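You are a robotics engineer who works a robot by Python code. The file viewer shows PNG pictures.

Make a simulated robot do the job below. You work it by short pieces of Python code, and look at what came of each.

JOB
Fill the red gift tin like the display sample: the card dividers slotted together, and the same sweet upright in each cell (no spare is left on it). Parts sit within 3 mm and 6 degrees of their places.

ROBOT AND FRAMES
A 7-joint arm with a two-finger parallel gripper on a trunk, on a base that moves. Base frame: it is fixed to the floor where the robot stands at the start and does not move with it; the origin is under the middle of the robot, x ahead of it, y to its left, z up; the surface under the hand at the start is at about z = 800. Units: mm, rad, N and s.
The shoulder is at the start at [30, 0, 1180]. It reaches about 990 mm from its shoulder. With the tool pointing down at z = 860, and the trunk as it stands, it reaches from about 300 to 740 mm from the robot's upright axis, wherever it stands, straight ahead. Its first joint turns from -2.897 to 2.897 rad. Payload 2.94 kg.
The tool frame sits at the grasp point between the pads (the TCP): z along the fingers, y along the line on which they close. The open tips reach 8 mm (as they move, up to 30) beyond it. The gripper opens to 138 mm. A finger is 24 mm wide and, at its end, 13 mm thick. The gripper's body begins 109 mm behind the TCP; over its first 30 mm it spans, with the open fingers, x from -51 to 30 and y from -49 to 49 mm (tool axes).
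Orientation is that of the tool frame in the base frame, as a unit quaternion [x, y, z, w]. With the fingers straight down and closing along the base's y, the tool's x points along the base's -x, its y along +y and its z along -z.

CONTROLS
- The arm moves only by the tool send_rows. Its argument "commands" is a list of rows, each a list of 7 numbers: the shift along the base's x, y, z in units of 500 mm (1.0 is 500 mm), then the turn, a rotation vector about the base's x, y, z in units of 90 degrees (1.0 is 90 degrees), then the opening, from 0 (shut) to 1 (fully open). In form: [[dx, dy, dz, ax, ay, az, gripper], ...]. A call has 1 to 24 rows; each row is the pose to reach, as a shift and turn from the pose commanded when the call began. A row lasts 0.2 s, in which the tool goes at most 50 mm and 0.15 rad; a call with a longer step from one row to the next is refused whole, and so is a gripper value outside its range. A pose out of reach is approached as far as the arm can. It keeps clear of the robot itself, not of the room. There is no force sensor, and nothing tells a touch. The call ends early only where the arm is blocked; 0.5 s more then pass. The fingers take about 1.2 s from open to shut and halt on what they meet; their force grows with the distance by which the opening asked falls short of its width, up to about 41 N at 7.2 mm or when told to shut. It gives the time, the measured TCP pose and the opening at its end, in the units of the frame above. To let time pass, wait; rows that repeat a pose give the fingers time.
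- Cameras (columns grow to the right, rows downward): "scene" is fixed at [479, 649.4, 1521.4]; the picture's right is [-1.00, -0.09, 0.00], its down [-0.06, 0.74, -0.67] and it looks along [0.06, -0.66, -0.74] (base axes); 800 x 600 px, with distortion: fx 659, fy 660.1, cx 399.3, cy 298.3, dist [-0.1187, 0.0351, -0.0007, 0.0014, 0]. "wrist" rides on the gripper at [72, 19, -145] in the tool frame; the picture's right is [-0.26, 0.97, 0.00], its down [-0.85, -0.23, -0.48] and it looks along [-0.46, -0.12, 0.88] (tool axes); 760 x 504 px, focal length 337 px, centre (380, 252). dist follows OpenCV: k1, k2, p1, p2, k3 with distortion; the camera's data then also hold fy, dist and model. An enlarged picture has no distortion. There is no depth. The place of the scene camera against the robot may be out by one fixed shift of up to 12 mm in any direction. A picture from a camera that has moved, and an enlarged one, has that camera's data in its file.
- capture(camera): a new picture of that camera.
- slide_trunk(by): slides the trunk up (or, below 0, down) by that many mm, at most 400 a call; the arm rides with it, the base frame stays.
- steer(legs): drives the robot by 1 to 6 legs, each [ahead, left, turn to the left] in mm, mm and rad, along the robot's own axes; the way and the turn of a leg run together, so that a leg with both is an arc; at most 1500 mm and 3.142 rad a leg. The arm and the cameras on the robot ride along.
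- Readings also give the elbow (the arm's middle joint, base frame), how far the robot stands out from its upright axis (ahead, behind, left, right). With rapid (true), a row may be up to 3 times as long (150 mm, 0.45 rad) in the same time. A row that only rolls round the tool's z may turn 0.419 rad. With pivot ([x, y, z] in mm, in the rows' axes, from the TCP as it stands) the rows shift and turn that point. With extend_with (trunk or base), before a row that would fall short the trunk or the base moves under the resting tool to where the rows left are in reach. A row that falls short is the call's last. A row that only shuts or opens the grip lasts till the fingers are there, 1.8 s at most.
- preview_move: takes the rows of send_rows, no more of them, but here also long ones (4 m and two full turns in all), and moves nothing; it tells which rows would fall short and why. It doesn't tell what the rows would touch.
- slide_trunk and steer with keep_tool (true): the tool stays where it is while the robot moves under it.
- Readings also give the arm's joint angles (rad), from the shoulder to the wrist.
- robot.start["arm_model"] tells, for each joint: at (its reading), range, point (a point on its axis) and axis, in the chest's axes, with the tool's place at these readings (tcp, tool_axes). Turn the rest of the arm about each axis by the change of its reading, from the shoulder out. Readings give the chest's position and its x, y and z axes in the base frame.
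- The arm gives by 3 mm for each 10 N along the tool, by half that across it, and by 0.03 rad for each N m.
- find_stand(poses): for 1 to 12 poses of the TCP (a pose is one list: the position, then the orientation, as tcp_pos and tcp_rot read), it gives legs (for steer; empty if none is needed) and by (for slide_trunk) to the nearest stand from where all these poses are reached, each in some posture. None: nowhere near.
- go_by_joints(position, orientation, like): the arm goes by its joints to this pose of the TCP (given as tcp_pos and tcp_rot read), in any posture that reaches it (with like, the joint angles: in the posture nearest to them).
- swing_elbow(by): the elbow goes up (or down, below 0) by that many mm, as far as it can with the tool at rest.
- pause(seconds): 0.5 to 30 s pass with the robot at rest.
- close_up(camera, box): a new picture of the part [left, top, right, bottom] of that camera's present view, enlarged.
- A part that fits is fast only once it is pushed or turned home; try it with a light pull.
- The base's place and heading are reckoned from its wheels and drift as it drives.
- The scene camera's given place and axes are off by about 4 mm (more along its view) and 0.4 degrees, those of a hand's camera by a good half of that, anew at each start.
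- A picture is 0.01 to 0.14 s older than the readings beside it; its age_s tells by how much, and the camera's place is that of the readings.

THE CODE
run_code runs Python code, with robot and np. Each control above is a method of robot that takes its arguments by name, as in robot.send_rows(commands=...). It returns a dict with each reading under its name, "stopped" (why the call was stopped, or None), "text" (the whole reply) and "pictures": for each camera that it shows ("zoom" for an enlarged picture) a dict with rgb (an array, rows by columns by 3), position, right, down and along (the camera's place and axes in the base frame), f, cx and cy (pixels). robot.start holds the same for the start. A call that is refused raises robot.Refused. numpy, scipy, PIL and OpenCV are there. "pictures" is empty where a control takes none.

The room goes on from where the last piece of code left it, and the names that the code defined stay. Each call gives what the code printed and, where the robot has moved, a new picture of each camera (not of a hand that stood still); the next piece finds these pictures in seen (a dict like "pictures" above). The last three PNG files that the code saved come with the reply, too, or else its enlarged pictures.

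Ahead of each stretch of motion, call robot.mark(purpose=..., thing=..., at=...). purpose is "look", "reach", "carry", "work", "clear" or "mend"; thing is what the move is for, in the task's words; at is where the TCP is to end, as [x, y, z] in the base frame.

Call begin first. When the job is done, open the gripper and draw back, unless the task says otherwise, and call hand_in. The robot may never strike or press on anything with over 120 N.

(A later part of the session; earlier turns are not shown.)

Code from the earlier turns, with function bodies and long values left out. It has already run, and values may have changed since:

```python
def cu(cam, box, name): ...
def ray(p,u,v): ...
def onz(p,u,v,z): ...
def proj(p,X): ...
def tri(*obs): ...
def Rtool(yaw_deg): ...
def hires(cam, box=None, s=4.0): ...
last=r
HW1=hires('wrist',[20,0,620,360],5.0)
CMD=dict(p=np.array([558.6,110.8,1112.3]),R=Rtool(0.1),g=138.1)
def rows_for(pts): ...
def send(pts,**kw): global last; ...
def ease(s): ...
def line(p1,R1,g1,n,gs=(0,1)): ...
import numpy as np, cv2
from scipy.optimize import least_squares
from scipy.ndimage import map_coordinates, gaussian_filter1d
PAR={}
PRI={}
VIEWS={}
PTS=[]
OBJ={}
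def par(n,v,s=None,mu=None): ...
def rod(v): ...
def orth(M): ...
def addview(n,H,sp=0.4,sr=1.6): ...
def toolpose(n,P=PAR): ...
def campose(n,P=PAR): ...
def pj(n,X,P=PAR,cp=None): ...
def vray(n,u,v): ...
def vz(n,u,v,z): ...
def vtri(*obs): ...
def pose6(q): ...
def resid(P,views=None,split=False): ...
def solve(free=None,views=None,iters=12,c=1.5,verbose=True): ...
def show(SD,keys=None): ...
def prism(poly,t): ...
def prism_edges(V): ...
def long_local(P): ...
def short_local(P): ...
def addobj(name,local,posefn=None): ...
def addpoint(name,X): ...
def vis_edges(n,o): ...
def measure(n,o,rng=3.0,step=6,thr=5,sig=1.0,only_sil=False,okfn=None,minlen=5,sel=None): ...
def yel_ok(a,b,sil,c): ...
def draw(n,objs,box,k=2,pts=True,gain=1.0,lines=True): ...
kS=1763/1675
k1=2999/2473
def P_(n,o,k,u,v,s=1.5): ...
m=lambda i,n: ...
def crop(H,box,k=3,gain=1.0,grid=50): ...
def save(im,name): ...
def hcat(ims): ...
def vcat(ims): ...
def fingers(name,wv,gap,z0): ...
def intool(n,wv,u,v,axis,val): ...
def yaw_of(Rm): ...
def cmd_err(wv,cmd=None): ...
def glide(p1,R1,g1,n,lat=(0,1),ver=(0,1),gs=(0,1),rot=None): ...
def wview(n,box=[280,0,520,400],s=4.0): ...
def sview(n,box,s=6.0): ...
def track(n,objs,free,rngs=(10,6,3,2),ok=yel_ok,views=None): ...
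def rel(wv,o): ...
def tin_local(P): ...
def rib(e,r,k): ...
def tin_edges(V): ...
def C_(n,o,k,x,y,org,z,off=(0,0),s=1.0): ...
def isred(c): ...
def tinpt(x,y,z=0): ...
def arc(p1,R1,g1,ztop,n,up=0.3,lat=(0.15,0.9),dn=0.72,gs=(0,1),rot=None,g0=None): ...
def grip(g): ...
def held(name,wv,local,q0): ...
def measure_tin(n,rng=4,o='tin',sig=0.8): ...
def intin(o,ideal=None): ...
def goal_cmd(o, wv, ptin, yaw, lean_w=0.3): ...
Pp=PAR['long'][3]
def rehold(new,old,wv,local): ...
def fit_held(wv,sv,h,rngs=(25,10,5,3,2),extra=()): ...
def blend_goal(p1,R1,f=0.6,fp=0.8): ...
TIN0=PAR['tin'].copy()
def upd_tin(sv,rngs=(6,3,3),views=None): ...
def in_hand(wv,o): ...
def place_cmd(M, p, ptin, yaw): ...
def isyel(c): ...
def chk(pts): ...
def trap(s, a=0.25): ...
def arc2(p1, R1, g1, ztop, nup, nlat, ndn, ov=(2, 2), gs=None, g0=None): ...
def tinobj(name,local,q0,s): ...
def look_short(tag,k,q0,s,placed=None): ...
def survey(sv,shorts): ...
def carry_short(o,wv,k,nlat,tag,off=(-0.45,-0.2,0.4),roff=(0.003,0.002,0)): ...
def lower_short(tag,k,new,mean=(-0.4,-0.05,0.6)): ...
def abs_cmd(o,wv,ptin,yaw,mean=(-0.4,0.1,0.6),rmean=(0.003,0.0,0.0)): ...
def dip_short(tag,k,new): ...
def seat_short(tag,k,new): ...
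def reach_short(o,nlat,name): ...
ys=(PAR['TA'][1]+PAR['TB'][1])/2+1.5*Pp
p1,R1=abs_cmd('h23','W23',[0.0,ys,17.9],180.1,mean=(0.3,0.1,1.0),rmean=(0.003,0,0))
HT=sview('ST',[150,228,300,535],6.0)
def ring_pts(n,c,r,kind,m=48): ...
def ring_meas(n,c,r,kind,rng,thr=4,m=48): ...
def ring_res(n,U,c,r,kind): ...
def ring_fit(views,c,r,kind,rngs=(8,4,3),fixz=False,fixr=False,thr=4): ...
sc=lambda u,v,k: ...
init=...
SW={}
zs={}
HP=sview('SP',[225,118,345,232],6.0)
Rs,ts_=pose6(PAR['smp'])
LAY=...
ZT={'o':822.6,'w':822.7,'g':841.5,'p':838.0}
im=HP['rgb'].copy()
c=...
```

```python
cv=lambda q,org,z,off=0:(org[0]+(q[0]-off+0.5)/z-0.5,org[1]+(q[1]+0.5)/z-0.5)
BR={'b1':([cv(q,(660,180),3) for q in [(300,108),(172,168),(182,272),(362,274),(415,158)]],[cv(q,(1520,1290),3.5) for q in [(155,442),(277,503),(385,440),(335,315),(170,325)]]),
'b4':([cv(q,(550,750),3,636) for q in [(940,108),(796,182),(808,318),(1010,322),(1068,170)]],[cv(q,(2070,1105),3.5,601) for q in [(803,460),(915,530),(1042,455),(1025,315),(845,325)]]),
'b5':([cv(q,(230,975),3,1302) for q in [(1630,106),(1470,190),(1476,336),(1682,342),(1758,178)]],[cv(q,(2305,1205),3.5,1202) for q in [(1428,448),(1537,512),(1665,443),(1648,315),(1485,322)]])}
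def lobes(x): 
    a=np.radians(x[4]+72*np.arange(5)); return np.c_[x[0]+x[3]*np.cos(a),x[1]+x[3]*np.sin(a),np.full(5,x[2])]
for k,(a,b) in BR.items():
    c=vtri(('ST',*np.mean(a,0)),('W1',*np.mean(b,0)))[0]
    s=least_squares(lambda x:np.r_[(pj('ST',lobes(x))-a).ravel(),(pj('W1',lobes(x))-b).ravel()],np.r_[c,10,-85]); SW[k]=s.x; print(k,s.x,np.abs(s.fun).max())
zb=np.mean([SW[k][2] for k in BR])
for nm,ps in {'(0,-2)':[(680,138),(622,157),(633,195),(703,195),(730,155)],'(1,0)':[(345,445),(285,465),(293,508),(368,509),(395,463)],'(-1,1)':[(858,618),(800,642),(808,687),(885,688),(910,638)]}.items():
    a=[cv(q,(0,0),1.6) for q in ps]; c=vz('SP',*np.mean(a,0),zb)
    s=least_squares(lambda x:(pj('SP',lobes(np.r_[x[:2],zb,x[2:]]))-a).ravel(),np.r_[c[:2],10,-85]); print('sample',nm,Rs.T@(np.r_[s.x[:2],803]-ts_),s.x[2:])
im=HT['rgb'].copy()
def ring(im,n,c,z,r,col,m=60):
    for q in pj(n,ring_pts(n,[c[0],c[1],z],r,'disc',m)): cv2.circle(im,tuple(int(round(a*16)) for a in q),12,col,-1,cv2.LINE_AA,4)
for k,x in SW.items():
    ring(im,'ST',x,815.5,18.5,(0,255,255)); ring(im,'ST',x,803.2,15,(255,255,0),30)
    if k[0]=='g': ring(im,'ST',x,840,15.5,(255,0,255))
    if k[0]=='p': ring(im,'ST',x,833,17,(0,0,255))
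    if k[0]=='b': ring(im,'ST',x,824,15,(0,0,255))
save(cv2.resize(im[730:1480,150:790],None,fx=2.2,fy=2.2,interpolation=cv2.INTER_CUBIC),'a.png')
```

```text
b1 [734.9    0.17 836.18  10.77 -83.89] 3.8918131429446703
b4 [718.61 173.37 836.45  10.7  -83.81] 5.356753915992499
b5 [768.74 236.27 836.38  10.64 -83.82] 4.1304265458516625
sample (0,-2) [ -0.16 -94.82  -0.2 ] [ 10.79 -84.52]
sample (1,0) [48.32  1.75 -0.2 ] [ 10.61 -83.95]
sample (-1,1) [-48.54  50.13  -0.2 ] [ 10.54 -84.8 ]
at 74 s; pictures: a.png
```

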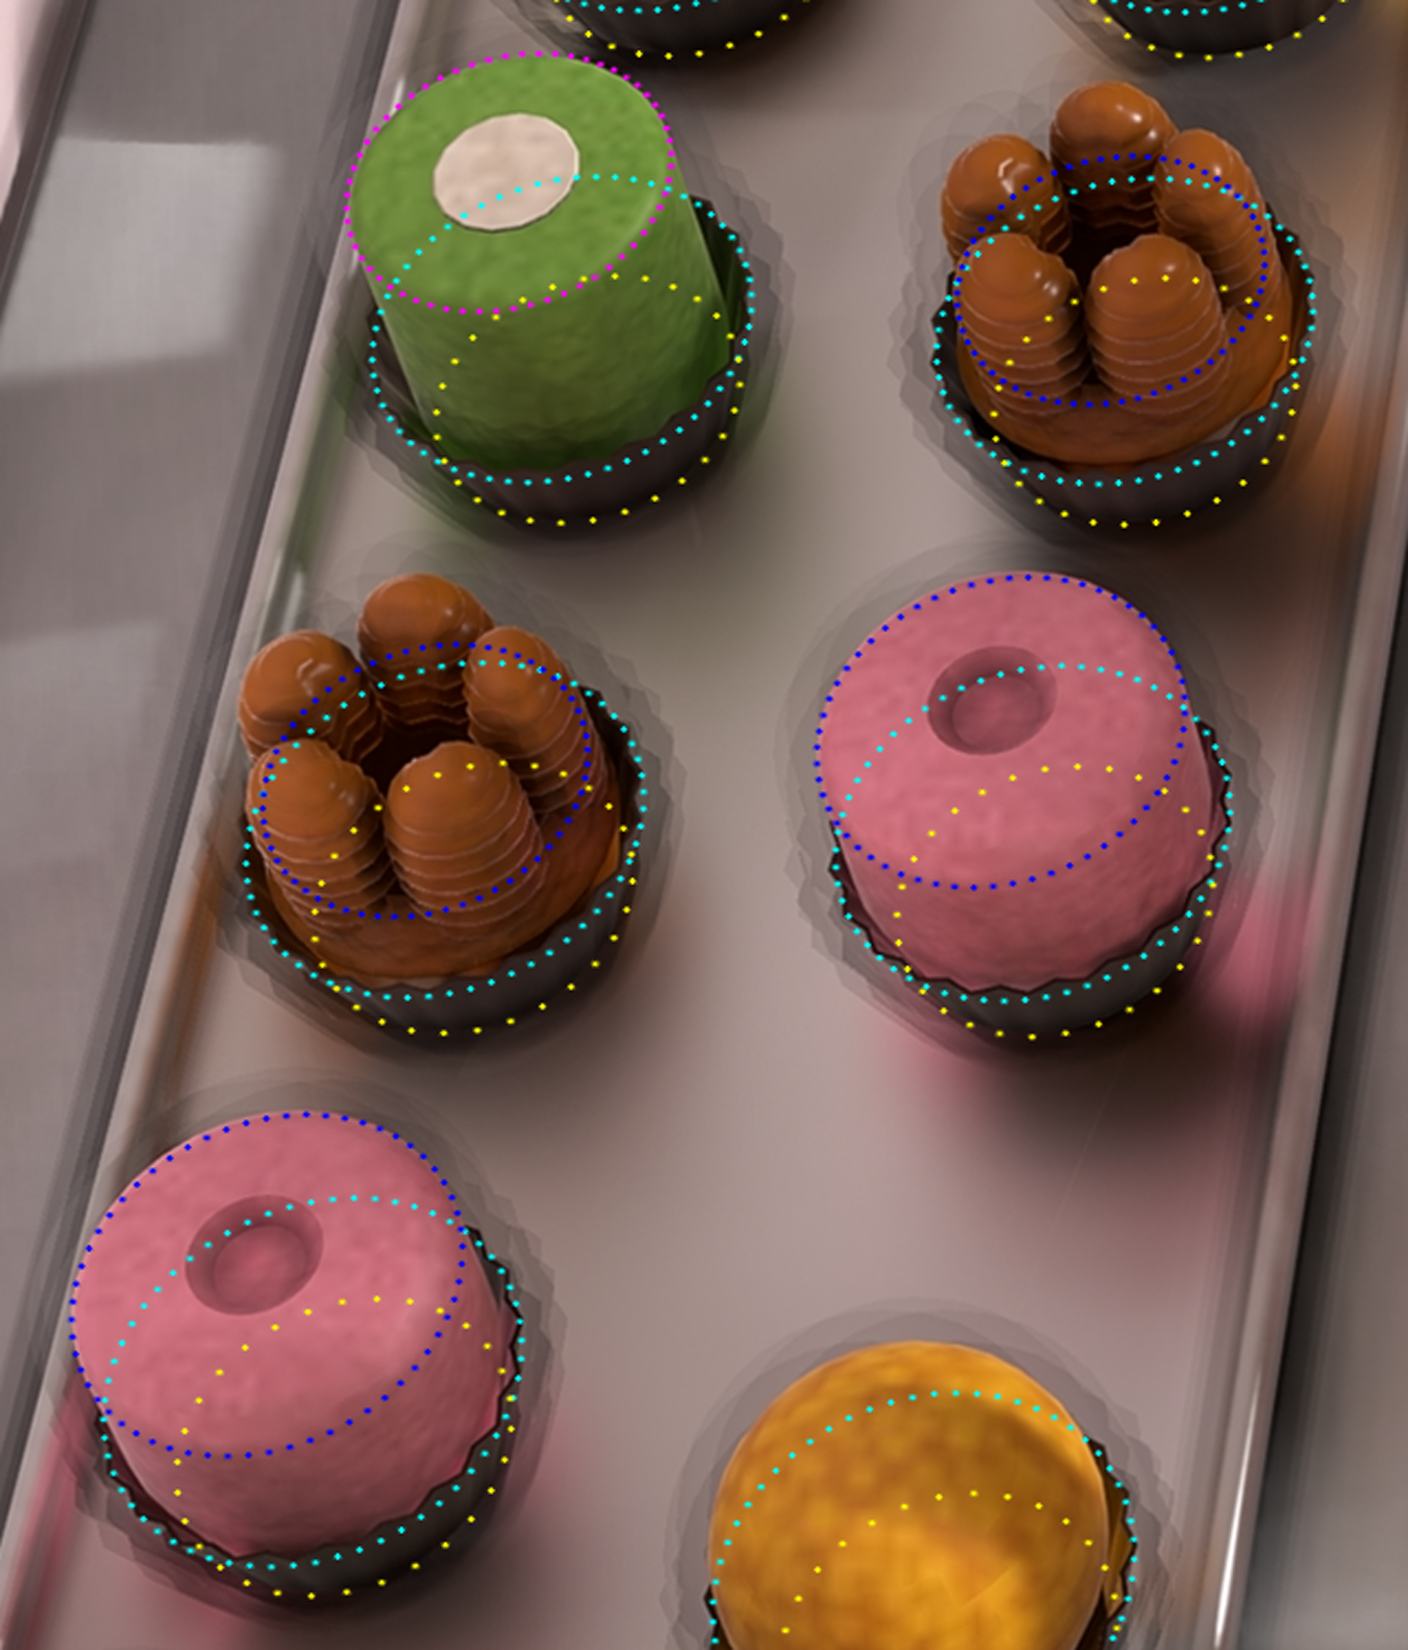

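```python
ims=[]
for box in ([330,0,470,140],[170,480,310,620],[0,1150,140,1290]):
    ims.append(crop(HT,box,4,1.2,grid=20))
save(hcat(ims),'a.png')
save(hcat([crop(HP,[40,0,180,200],4,1.2,grid=20),crop(HW1,[1700,1500,1960,1700],4,1.2,grid=20)]),'b.png')
```

```text
at 74 s; pictures: a.png, b.png
```

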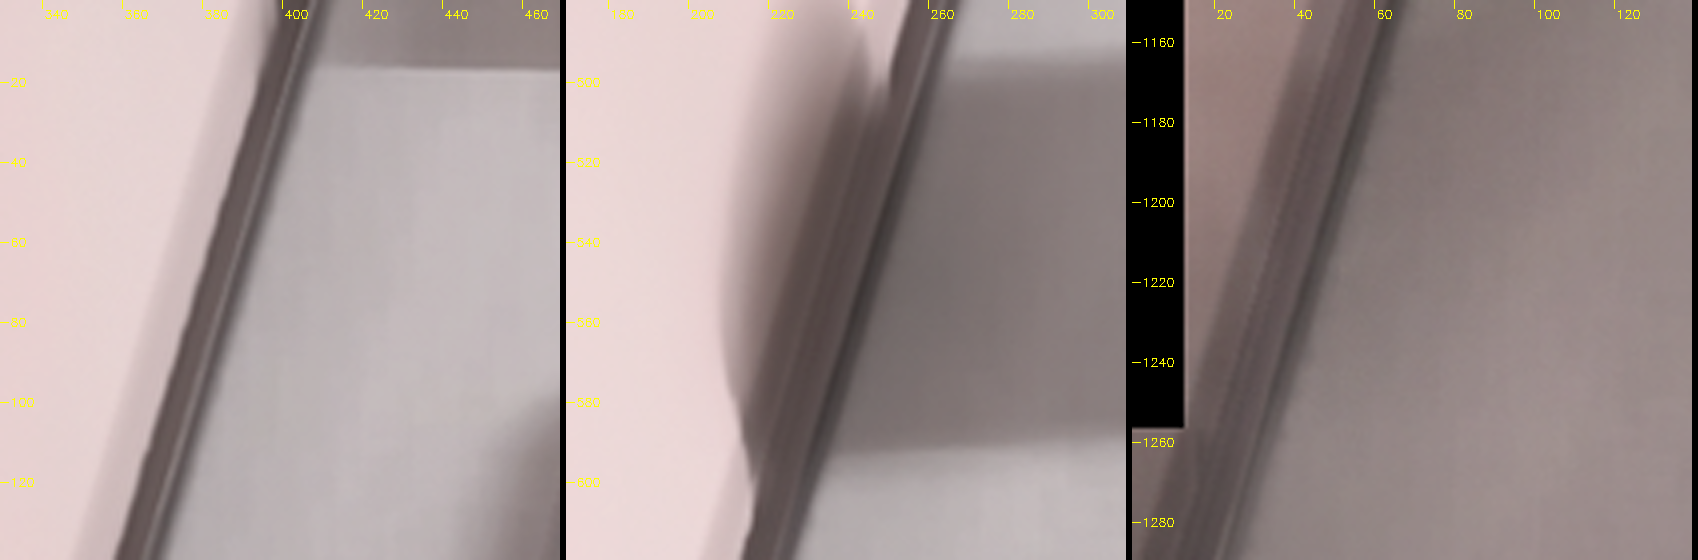

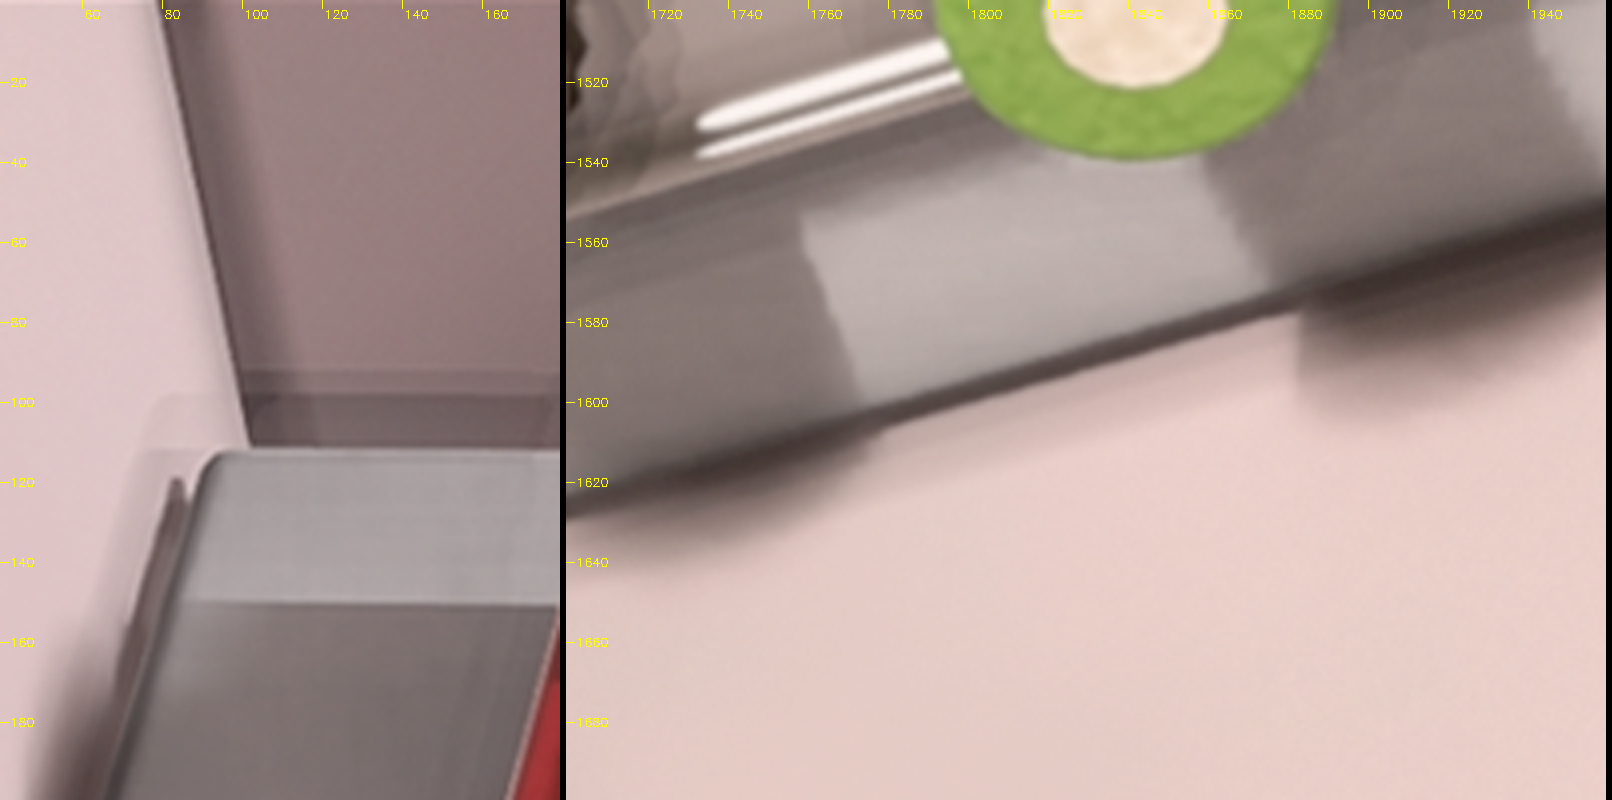

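```python
E=np.array([vz('ST',u,v,799.2) for u,v in [(401,15),(367,138),(259,485),(222,618),(61,1152),(20,1288)]]); co=np.polyfit(E[:,1],E[:,0],1); print(E[:,:2].T,np.degrees(np.arctan(co[0])))
wn=np.array([1,-co[0]]); wn/=np.linalg.norm(wn); wall=lambda p:(co[1]-(p[0]-co[0]*p[1]))*wn[0]
print({k:round(wall(x),1) for k,x in SW.items()})
RAD={'o':17.35,'w':17.35,'p':17.2,'g':15.9,'b':16.3}; HALF={'o':17.35,'w':17.35,'p':17.2,'g':15.9,'b':16.0}
YT=PAR['tin'][3]
def fclear(c,kind,psi,obst,extra=3.0):
    a=np.radians(90+psi); r=np.array([np.cos(a),np.sin(a)]); t=np.array([-r[1],r[0]]); best=99
    for p,rad in obst:
        d=np.array(p[:2])-c[:2]; dr=abs(d@r); dt=abs(d@t); lo,hi=HALF[kind],HALF[kind]+extra+13
        best=min(best,np.hypot(max(lo-dr,0,dr-hi),max(dt-12,0))-rad)
    return best
def wclear(c,psi):
    Rm=Rtool(psi).as_matrix()[:2,:2]; P_=np.array([(sx*30,sy*49) for sx in(-1,1) for sy in(-1,1)]+[(-51,16),(-51,-16),(100,40),(100,0)])
    return wall(c)-((P_@Rm.T)@wn).max()
cell=lambda ij:tinpt(ij[0]*Pp,ij[1]*Pp+0.1,0)
TABS=[(tinpt(x,k*Pp+0.3,0),1.3) for k in(-1.5,-0.5,0.5,1.5) for x in(-13,-7,0,7,13)]
cells=list(LAY); names=list(SW)
yaws=np.arange(5,101,5.0)
from functools import lru_cache
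@lru_cache(None)
def cs(s,o,psi): return fclear(SW[s],s[0],psi,[(SW[o],RAD[o[0]] if s[0] not in 'ow' else max(RAD[o[0]],17))])
@lru_cache(None)
def cc(c,o,psi): return fclear(cell(c),LAY[c],psi,TABS if o is None else [(cell(o),RAD[LAY[o]])])
@lru_cache(None)
def cw(s,psi): return wclear(SW[s],psi)
near={s:[o for o in names if o!=s and np.linalg.norm(SW[o][:2]-SW[s][:2])<95] for s in names}
nearc={c:[o for o in cells if o!=c and abs(o[0]-c[0])<2 and abs(o[1]-c[1])<2] for c in cells}
CP={c:cell(c) for c in cells}
def evalplan(order,asg,verbose=False):
    left=set(names); done=set(); cost=0; pos=CMD['p'][:2]; psi0=5; out=[]
    for c in order:
        s=asg[c]; left.discard(s)
        pk=lambda psi:min([cs(s,o,psi) for o in near[s] if o in left]+[cw(s,psi)-2.5])
        pl=lambda psi:min([cc(c,o,psi) for o in nearc[c] if o in done]+[cc(c,None,psi)])
        pen=lambda v:max(0,4.2-v)*150+max(0,7-v)*3
        if s[0]=='b': opts=[(a,a) for a in (42.,78.)]
        else: opts=[(a,b) for b in ((50.,) if c[0] else (80.,)) for a in (b,b-10,b+10,b+20,b+30,b-30,b-45)]
        f=lambda ab:pen(pk(ab[0]))+pen(pl(ab[1]))+1.2*(abs(ab[0]-psi0)+abs(ab[1]-ab[0]))
        ab=min(opts,key=f); cost+=f(ab)+np.hypot(*(SW[s][:2]-pos))+np.hypot(*(SW[s][:2]-CP[c][:2])); pos=CP[c][:2]; psi0=ab[1]; done.add(c)
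        out.append((s,c,ab[0],ab[1]))
        if verbose: print(s,c,ab,'pick clear %.1f wall %.1f place clear %.1f'%(min([cs(s,o,ab[0]) for o in near[s] if o in left]+[99]),cw(s,ab[0]),pl(ab[1])))
    return cost,out
import random
best=None
for seed in range(3):
    random.seed(seed); order=sorted(cells,key=lambda c:(c[0]!=0,-c[0],-c[1])); pool={k:[s for s in names if s[0]==k] for k in 'owpgb'}
    asg={c:pool[LAY[c]].pop() for c in order}; asg['spare']=pool['o'][0]; cur=evalplan(order,asg)[0]
    N=7000
    for it in range(N):
        T=60*(1-it/N)+1; o2=list(order); a2=dict(asg); u=random.random()
        if u<0.55:
            i,j=random.sample(range(5),2) if random.random()<0.33 else random.sample(range(5,15),2); o2.insert(j,o2.pop(i))
        else:
            c=random.choice(list(a2)); d=random.choice([x for x in a2 if a2[x][0]==a2[c][0] and x!=c]); a2[c],a2[d]=a2[d],a2[c]
        v=evalplan(o2,a2)[0]
        if v<cur or random.random()<np.exp((cur-v)/T): order,asg,cur=o2,a2,v
        if best is None or cur<best[0]: best=(cur,list(order),dict(asg))
    print(seed,cur)
cost,PLAN=evalplan(best[1],best[2],True); print(cost,'spare',best[2]['spare'])
```

```text
[[ 863.96  859.09  849.71  845.46  833.21  830.49]
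 [-111.1   -63.36   57.48   98.88  243.83  276.06]] -4.9024889684434445
{'o0': np.float64(62.2), 'w0': np.float64(118.2), 'w1': np.float64(64.2), 'w3': np.float64(63.8), 'o3': np.float64(119.8), 'o6': np.float64(123.9), 'o7': np.float64(123.3), 'g2': np.float64(63.3), 'g4': np.float64(64.3), 'g7': np.float64(65.7), 'p2': np.float64(119.2), 'p5': np.float64(120.8), 'p6': np.float64(65.2), 'b1': np.float64(118.8), 'b4': np.float64(120.2), 'b5': np.float64(64.9)}
0 6686.960273845307
1 6671.431747317305
2 6659.038553363048
o3 (0, -1) (50.0, 80.0) pick clear 11.2 wall 63.9 place clear 6.5
b1 (0, -2) (78.0, 78.0) pick clear 5.1 wall 63.2 place clear 6.2
w3 (0, 2) (80.0, 80.0) pick clear 26.9 wall 8.7 place clear 6.5
p6 (0, 1) (80.0, 80.0) pick clear 11.1 wall 10.2 place clear 6.5
g4 (0, 0) (80.0, 80.0) pick clear 5.9 wall 9.3 place clear 6.5
b4 (1, 0) (42.0, 42.0) pick clear 9.7 wall 66.8 place clear 7.7
b5 (-1, 1) (42.0, 42.0) pick clear 15.6 wall 11.4 place clear 7.4
g7 (1, 2) (50.0, 50.0) pick clear 11.2 wall 9.8 place clear 5.0
o7 (-1, 2) (60.0, 50.0) pick clear 5.7 wall 65.9 place clear 4.9
o6 (1, 1) (50.0, 50.0) pick clear 29.9 wall 68.0 place clear 5.1
p5 (-1, -1) (50.0, 50.0) pick clear 99.0 wall 64.9 place clear 4.9
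p2 (1, -2) (50.0, 50.0) pick clear 12.5 wall 63.3 place clear 6.0
w1 (1, -1) (50.0, 50.0) pick clear 4.9 wall 8.3 place clear 4.9
g2 (-1, -2) (50.0, 50.0) pick clear 99.0 wall 7.5 place clear 5.2
w0 (-1, 0) (50.0, 50.0) pick clear 11.2 wall 62.4 place clear 5.1
6656.489441669623 spare o0
at 74 s; pictures: none, as the robot has not moved
```

```python
WID={'o':34.6,'w':34.6,'p':34.2,'g':31.2,'b':31.0}
TIP={'o':819.3,'w':819.3,'p':823.5,'g':823.5,'b':823.3}
NAME={'o':'orange sweet','w':'white sweet','p':'pink sweet','g':'green sweet','b':'brown sweet'}
OFFP=np.array([0,0,0.7]); OFFC=np.array([0,0,0.8])
def nrows(p1,R1,v=42):
    d=np.linalg.norm((np.array(p1)-CMD['p'])[:2]); a=(R1*CMD['R'].inv()).magnitude()
    return int(max(6,np.ceil(d/v/0.75),np.ceil(a/0.135/0.75)))
def go_pick(i,gopen=None):
    s,c,a,b=PLAN[i]; k=s[0]; tgt=np.r_[SW[s][:2],TIP[k]+29.4]-OFFP; Rg=Rtool(a)
    g=gopen or WID[k]+6.5
    if abs(g-CMD['g'])<3.1: g=CMD['g']
    pts=arc2(tgt,Rg,g,882,4,nrows(tgt,Rg),5,ov=(1,1)); chk(pts)
    t=robot.preview_move(commands=rows_for(pts))['text']; assert t.startswith('every row'),t
    robot.mark(purpose='reach',thing=NAME[k],at=[float(x) for x in tgt]); return send(pts)
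robot.mark(purpose='clear',thing='short card divider',at=[float(a) for a in CMD['p']+[0,0,45]])
send(grip(14))
r=go_pick(0,42); print(r['joint angles'])
HW=wview('W30',[230,90,560,400],4.0); save(HW['rgb'],'a.png')
survey('S30',[('E0',-1.5),('E1',-0.5),('E2',0.5),('E3',1.5)])
```

```text
t 74.1 n 1 stopped None tcp [546.5, 289.0, 837.0] err [-0.64 -0.53 -0.76] rot err mrad [ 2.22 -1.21  0.57] gap 13.9
max step 41.3 mm 0.131 rad 15
t 77.6 n 15 stopped None tcp [724.3, 114.7, 849.0] err [ 0.26 -0.92  1.  ] rot err mrad [ 2.78  3.5  -0.86] gap 42.0
[0.04, 0.953, 0.152, 1.48, -0.185, 0.724, -0.682]
tin [554.86 216.93   5.02] moved [ 0.   -0.16  0.01] 194 0.06680667515331262
iters 2 n 1537 med 0.17666029134142194
[144, 272, 212, 227, 234, 254]
TA in tin: top centre [-24.13   0.27  18.09] yaw 90.12 lean -0.45 bottom ends [ -23.75 -118.95    0.11] [-24.23 119.46  -0.05]
TB in tin: top centre [23.95  0.16 18.15] yaw 89.98 lean -0.02 bottom ends [  23.93 -119.06    0.17] [ 23.99 119.35  -0.01]
E0 in tin: top centre [ -0.08 -72.06  18.36] yaw 0.06 lean 0.18 bottom ends [-70.87 -72.07   0.3 ] [ 70.71 -71.93   0.3 ]
E1 in tin: top centre [ -0.04 -23.58  18.7 ] yaw 0.27 lean 0.04 bottom ends [-70.79 -23.9    0.49] [ 70.78 -23.23   0.77]
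E2 in tin: top centre [-0.16 24.76 18.87] yaw 0.28 lean 0.04 bottom ends [-70.89  24.43   0.57] [70.68 25.11  1.04]
E3 in tin: top centre [ 0.01 73.12 18.48] yaw 0.11 lean 0.22 bottom ends [-70.75  73.06   0.3 ] [70.82 73.33  0.53]
at 78 s; pictures: scene, wrist, a.png, b.png
```

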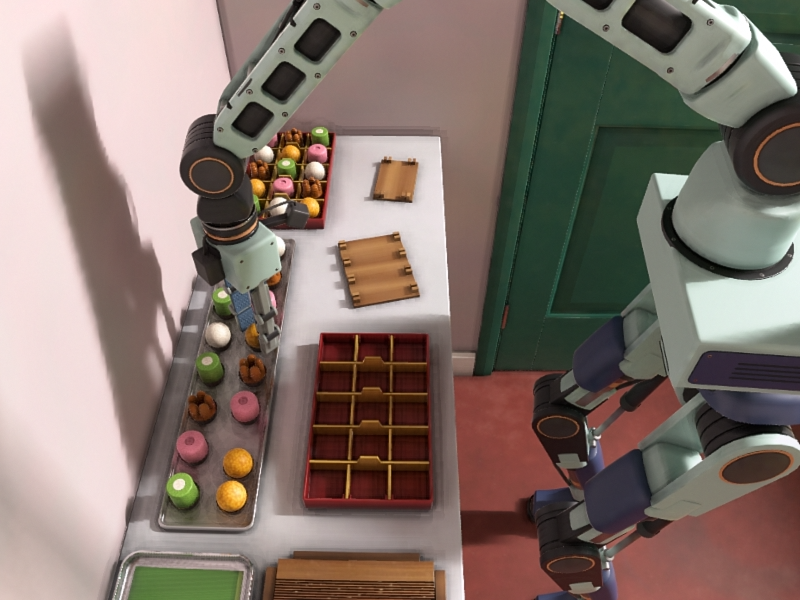

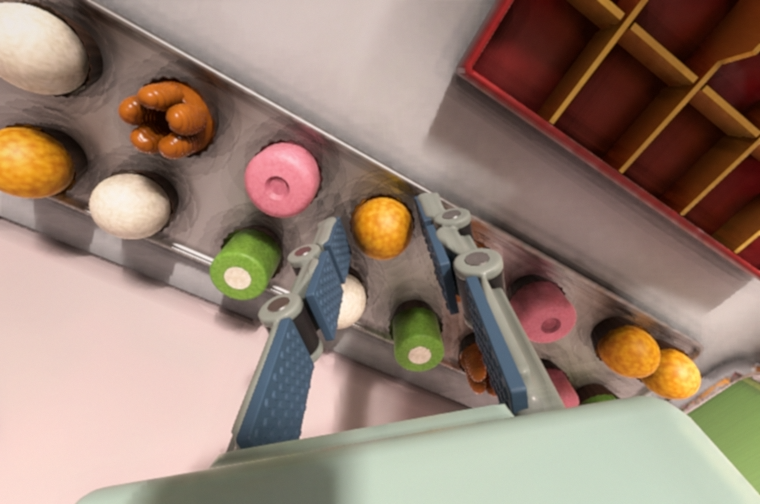

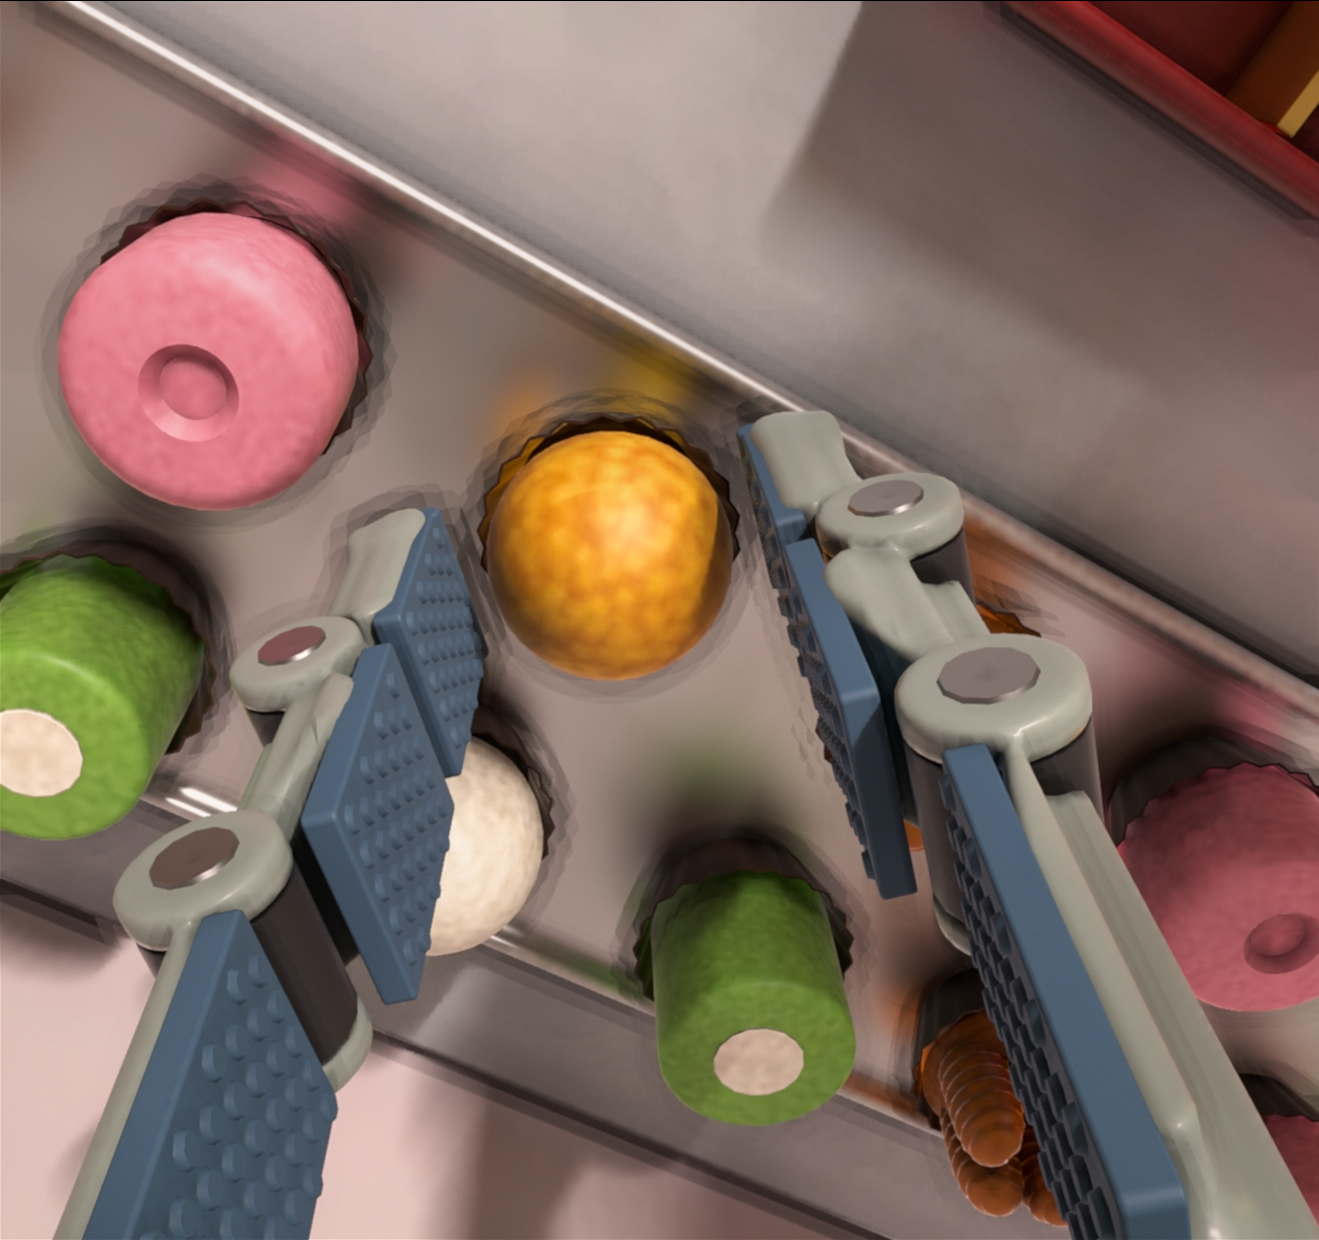

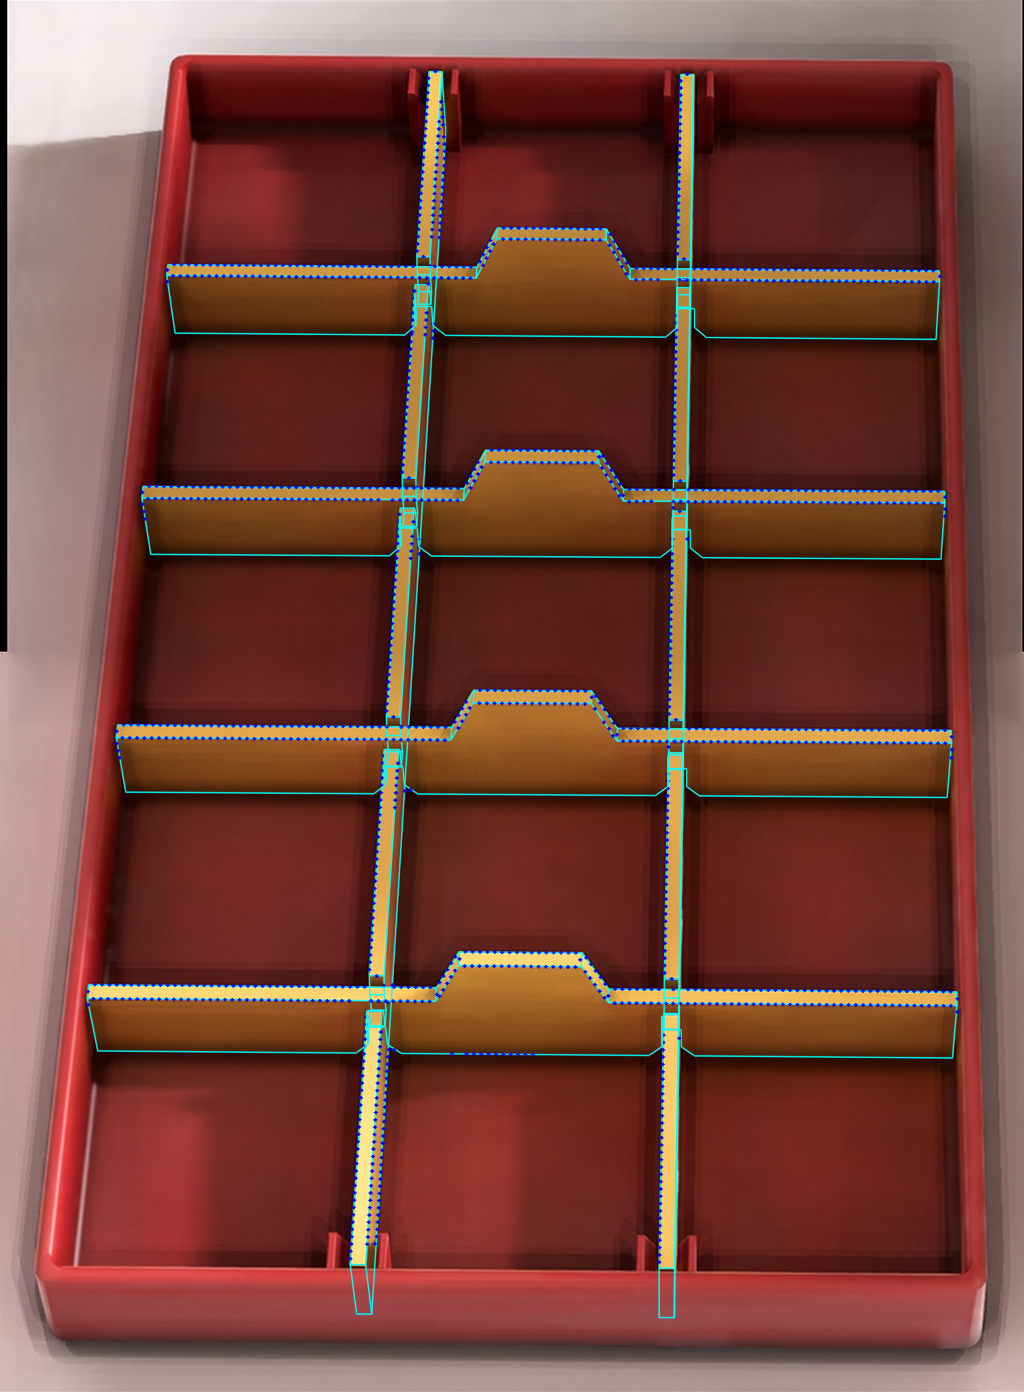

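```python
KIND={'o':'sph','w':'sph','g':'disc','p':'disc'}
def fit_on_sweets(n,marks,rngs=(14,6,3)):
    # marks: list of (centre+radius, kind)
    T='T'+n; PRI[T]=(np.zeros(6),np.array([1,1,0.6,3,3,3.]))
    for rg in rngs:
        Us=[ring_meas(n,x[:3],x[3],kd,rg,thr=5) for x,kd in marks]
        def f(y):
            PAR[T]=y
            return np.concatenate([ring_res(n,U,x[:3],x[3],kd)/0.25*0.5 for U,(x,kd) in zip(Us,marks) if len(U)>12]+[y/PRI[T][1]])
        s=least_squares(f,PAR[T].copy(),loss='cauchy',f_scale=max(0.5,rg/5)); PAR[T]=s.x
    print('rings',[len(U) for U in Us],'med mm %.2f'%(np.median(np.abs(s.fun[:-6]))*0.5),'cmd err',cmd_err(n,VIEWS[n]['cmd']))
def in_tool(n,X):
    Rt,pt=toolpose(n); return Rt.T@(np.array(X[:3])-pt)
fit_on_sweets('W30',[(SW[s],KIND[s[0]]) for s in ('o3','g2','g4','p2','p5')])
print('ball in tool',in_tool('W30',SW['o3']))
for uv in [(290,645),(885,497),(193,857),(988,675)]: print('disc',intool('W30','W30',*uv,0,PAR['fing'][0]))
print('tips',intool('W30','W30',438,510,0,12),intool('W30','W30',738,430,0,12))
```

```text
rings [46, 31, 48, 45, 36] med mm 0.04 cmd err (array([-0.11, -0.36,  1.16]), array([ 1.57,  1.91, -1.36]))
ball in tool [-0.35  0.08 26.69]
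disc [ 13.2  -35.09  -6.82]
disc [13.2  34.88 -6.55]
disc [ 13.2  -35.98 -46.84]
disc [ 13.2   35.9  -46.82]
tips [ 12.   -21.08  27.85] [12.   21.44 29.02]
at 78 s; pictures: none, as the robot has not moved
```

```python
r=send(grip(32.5))
z=cu('wrist',[300,170,480,290],'a.png')
```

```text
t 78.1 n 1 stopped None tcp [724.3, 114.6, 848.9] err [ 0.26 -1.02  0.9 ] rot err mrad [ 2.78  3.5  -0.86] gap 34.8
at 78 s; pictures: scene, wrist, a.png
```

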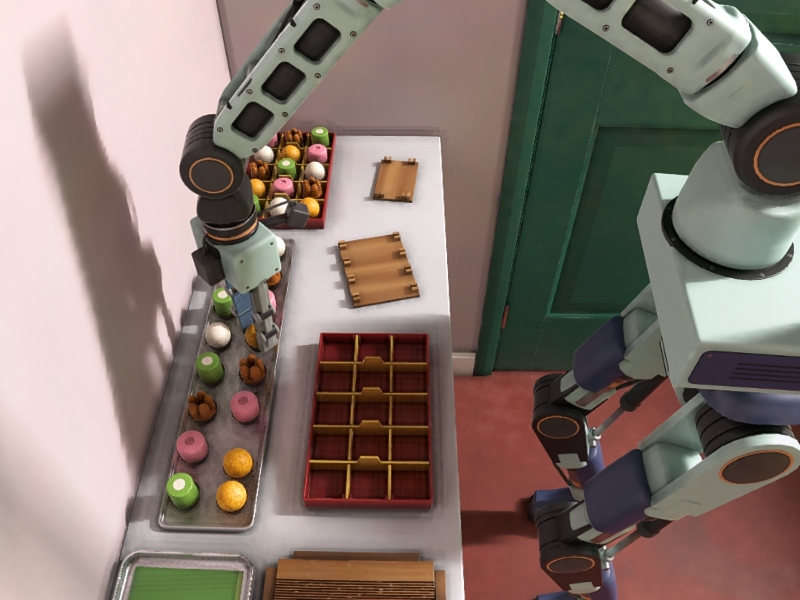

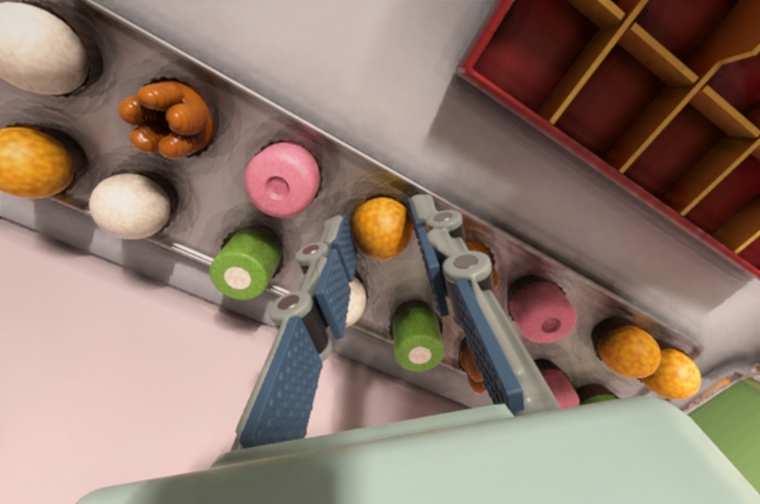

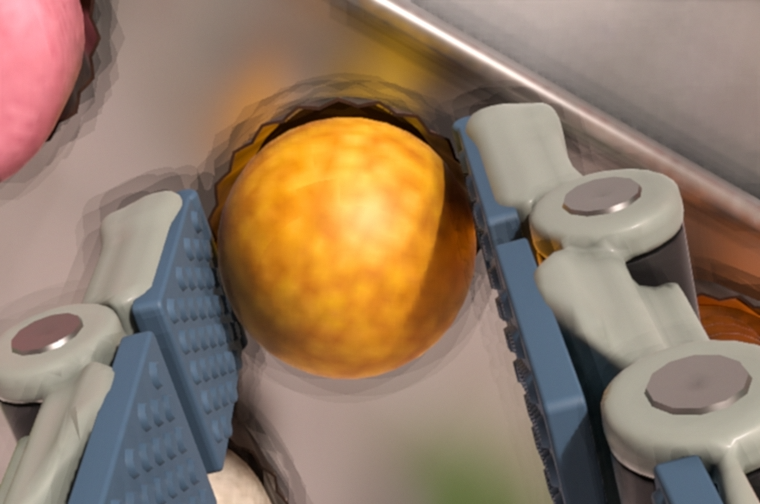

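```python
ZPLACE={'o':852.6,'w':852.6,'p':853.1,'g':853.1,'b':852.9}
def go_place(i,inh=(0,0),z=None):
    s,c,a,b=PLAN[i]; k=s[0]; Rg=Rtool(b); tgt=cell(c)-Rg.apply([inh[0],inh[1],0]); tgt[2]=z or ZPLACE[k]; tgt=tgt-OFFC
    pts=arc2(tgt,Rg,CMD['g'],CMD['p'][2]+47,5,nrows(tgt,Rg,38),6,ov=(2,1)); chk(pts)
    t=robot.preview_move(commands=rows_for(pts))['text']; assert t.startswith('every row'),t
    robot.mark(purpose='carry',thing=NAME[k],at=[float(x) for x in tgt]); return send(pts)
GRID=['TA','TB','E0','E1','E2','E3']
for o,k in [('E0',-1.5),('E1',-0.5),('E2',0.5),('E3',1.5)]:
    PAR[o][1]-=(PAR[o][2]-18.2)*0.85; PAR[o][2]=18.2; PAR[o][5]=0
def fit_on_grid(n,rngs=(16,8,4,3)):
    PRI['T'+n]=(np.zeros(6),np.array([1.5,1.5,1,3,3,3.]))
    for rg in rngs:
        c=[measure_tin(n,max(rg,3))]
        if rg<12: c+=[measure(n,o,rg,okfn=yel_ok,sig=0.6,only_sil=rg>3) for o in GRID]
        solve(free=['T'+n],views=[n],c=max(1.5,rg/1.5),iters=5,verbose=False)
    print(c,'med',round(float(np.median(np.abs(resid(PAR,[n])))),2),'cmd err',cmd_err(n,VIEWS[n]['cmd']))
def held_sweet(n,k,c,zc):
    # centre of the held sweet from its outline, at the height it has in the hand
    Rt,pt=toolpose(n); c0=pt+Rt@np.array([0,0,zc]); r0={'g':6.97,'p':5.94}.get(k,17.32)
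    x,e,m_=ring_fit([n],c0,r0,KIND[k],rngs=(12,5,3),fixr=True)
    Rm,t=pose6(PAR['tin']); print('held: in tool',in_tool(n,x),'from cell centre',Rm.T@(x[:3]-cell(c)),'fit',round(e,2),m_,'TCP z %.1f'%pt[2]); return x
r=go_place(0,(-0.35,-0.1))
HW=wview('W31',[150,20,640,400],4.0); fit_on_grid('W31'); x=held_sweet('W31','o',PLAN[0][1],26.7)
save(draw('W31',GRID,[0,0,2000,1520],0.7,gain=1.3,lines=False),'a.png')
z=cu('scene',[320,340,430,420],'b.png')
```

```text
max step 33.0 mm 0.100 rad 15
t 81.6 n 15 stopped None tcp [558.2, 168.3, 851.9] err [-0.73 -0.15  0.1 ] rot err mrad [-3.06 -2.57  0.38] gap 34.8
[89, 142, 320, 213, 94, 124, 191] med 0.42 cmd err (array([0.26, 0.05, 0.98]), array([-3.2 , -2.1 , -0.66]))
held: in tool [-0.47 -0.17 26.68] from cell centre [ 0.42  0.04 22.9 ] fit 0.05 47 TCP z 852.8
at 82 s; pictures: scene, wrist, a.png, b.png
```

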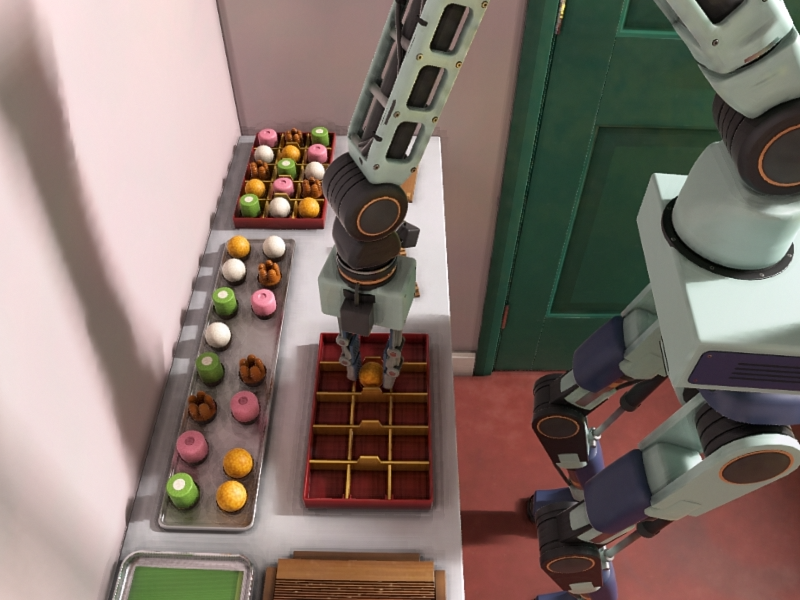

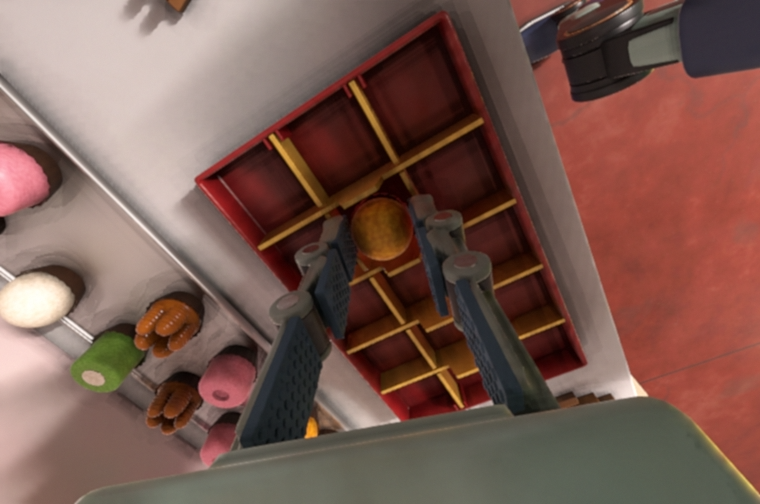

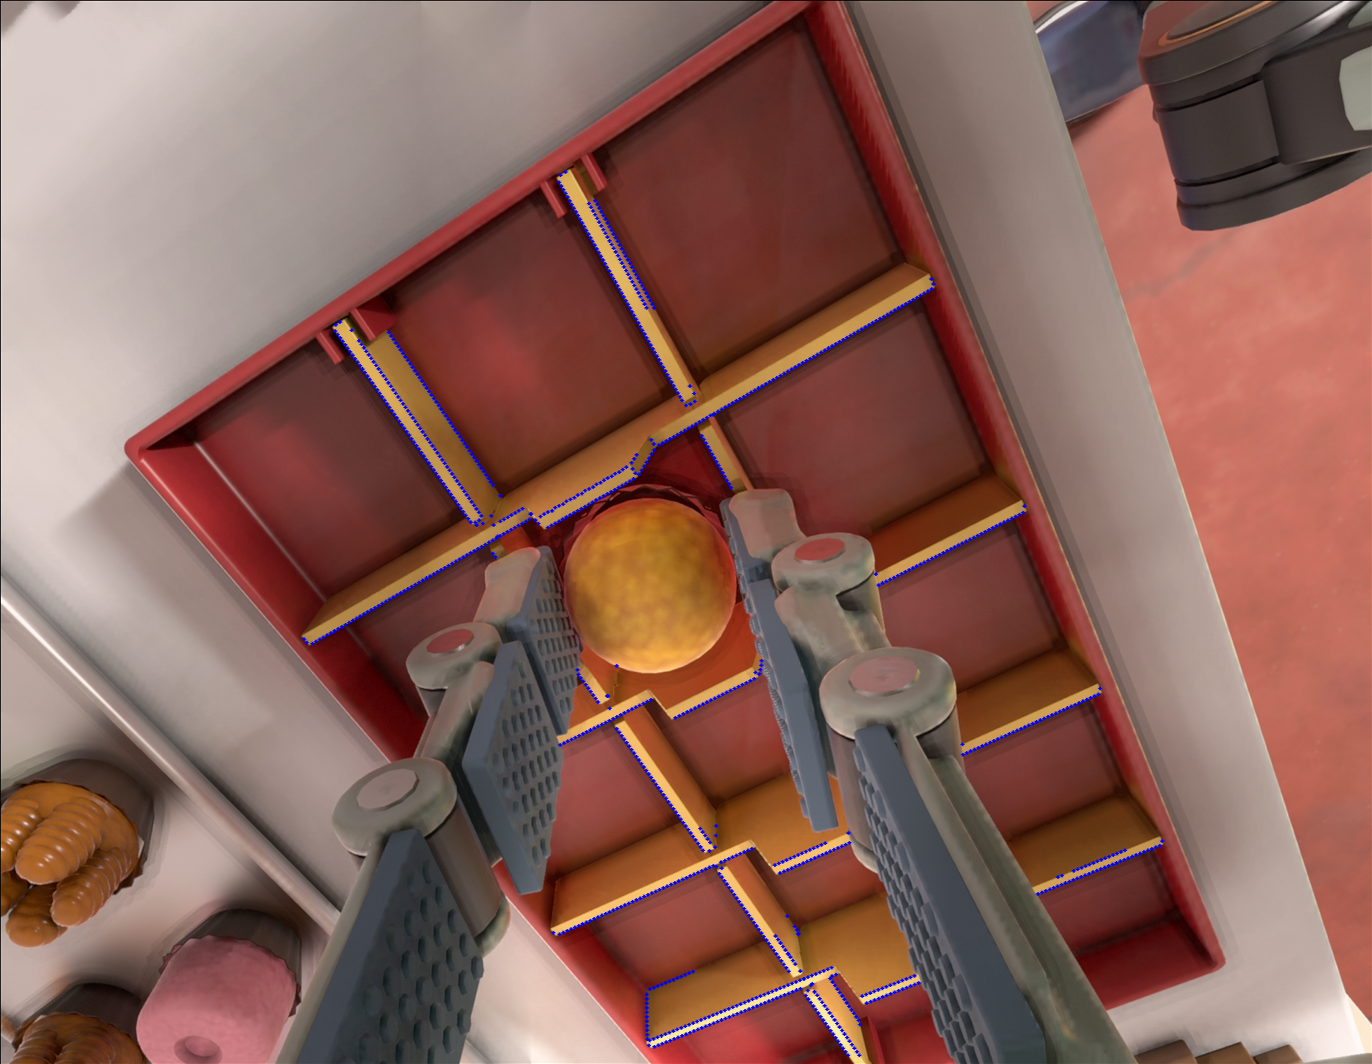

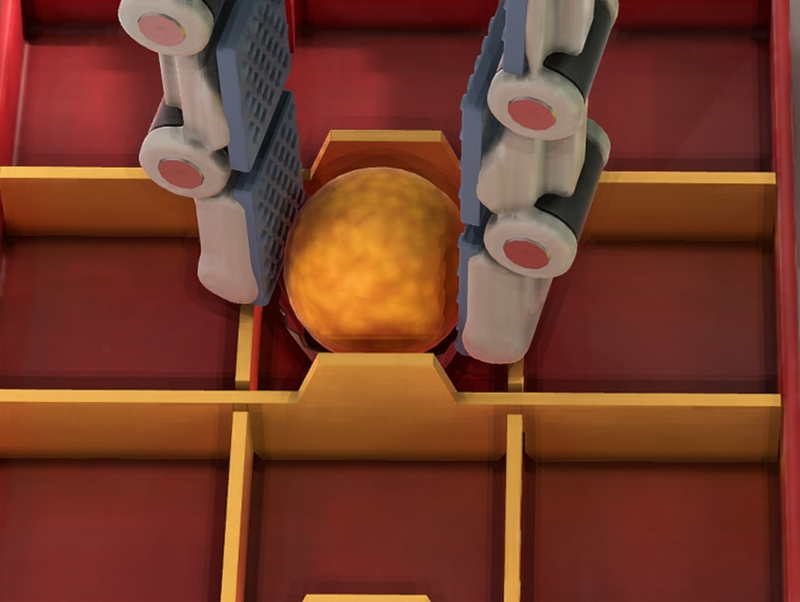

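```python
PLACED={}
def release(i):
    s,c,a,b=PLAN[i]; k=s[0]
    robot.mark(purpose='clear',thing=NAME[k],at=[float(x) for x in CMD['p']+[0,0,30]])
    r=send(grip(last['finger_gap']+5.5)); PLACED[c]=k; return r
release(0)
z=cu('wrist',[300,170,480,290],'c.png')
r=go_pick(1,40)
HW=wview('W32',[150,60,620,400],4.0); save(HW['rgb'],'a.png')
fit_on_sweets('W32',[(SW[s],KIND[s[0]]) for s in ('w0','o0','g2','p2')])
print('brown in tool',in_tool('W32',SW['b1']))
def check_tin(n,only=None):
    H=sview(n,[298,318,438,515],6.0); upd_tin(n); im=H['rgb'].copy(); Rm,t=pose6(PAR['tin'])
    for c,k in PLACED.items():
        if only is not None and c not in only: continue
        if k=='b':
            x=np.r_[cell(c)[:2],835.2,10.7,-84]
            for q in pj(n,lobes(x)): cv2.circle(im,tuple(int(round(a)) for a in q),3,(0,255,255),-1)
            continue
        c0=np.r_[cell(c)[:2],ZT[k]]; x,e,m_=ring_fit([n],c0,{'g':6.97,'p':5.94}.get(k,17.3),KIND[k],rngs=(10,5,2.5),fixz=True,fixr=True)
        print(c,k,'off',(Rm.T@(x[:3]-c0))[:2],round(e,2),m_)
        for q in pj(n,ring_pts(n,x[:3],x[3],KIND[k])): cv2.circle(im,tuple(int(round(a)) for a in q),1,(0,255,255),-1)
    save(im,'b.png')
check_tin('S32')
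```

```text
t 82.1 n 1 stopped None tcp [558.1, 168.3, 852.0] err [-0.83 -0.15  0.2 ] rot err mrad [-4.6  -3.86  0.38] gap 40.2
max step 40.6 mm 0.006 rad 15
t 85.5 n 15 stopped None tcp [734.7, 0.4, 853.2] err [-0.2   0.23  1.2 ] rot err mrad [-2.52  3.11  4.05] gap 40.2
rings [48, 47, 48, 44] med mm 0.07 cmd err (array([-0.08, -0.17,  0.23]), array([-2.89,  5.19,  1.51]))
brown in tool [-0.25 -0.12 16.05]
tin [554.85 216.92   5.02] moved [-0.01 -0.   -0.  ] 193 0.0677653530811562
(0, -1) o off [ 0.21 -0.36] 0.08 41
at 86 s; pictures: scene, wrist, c.png, a.png, b.png
```

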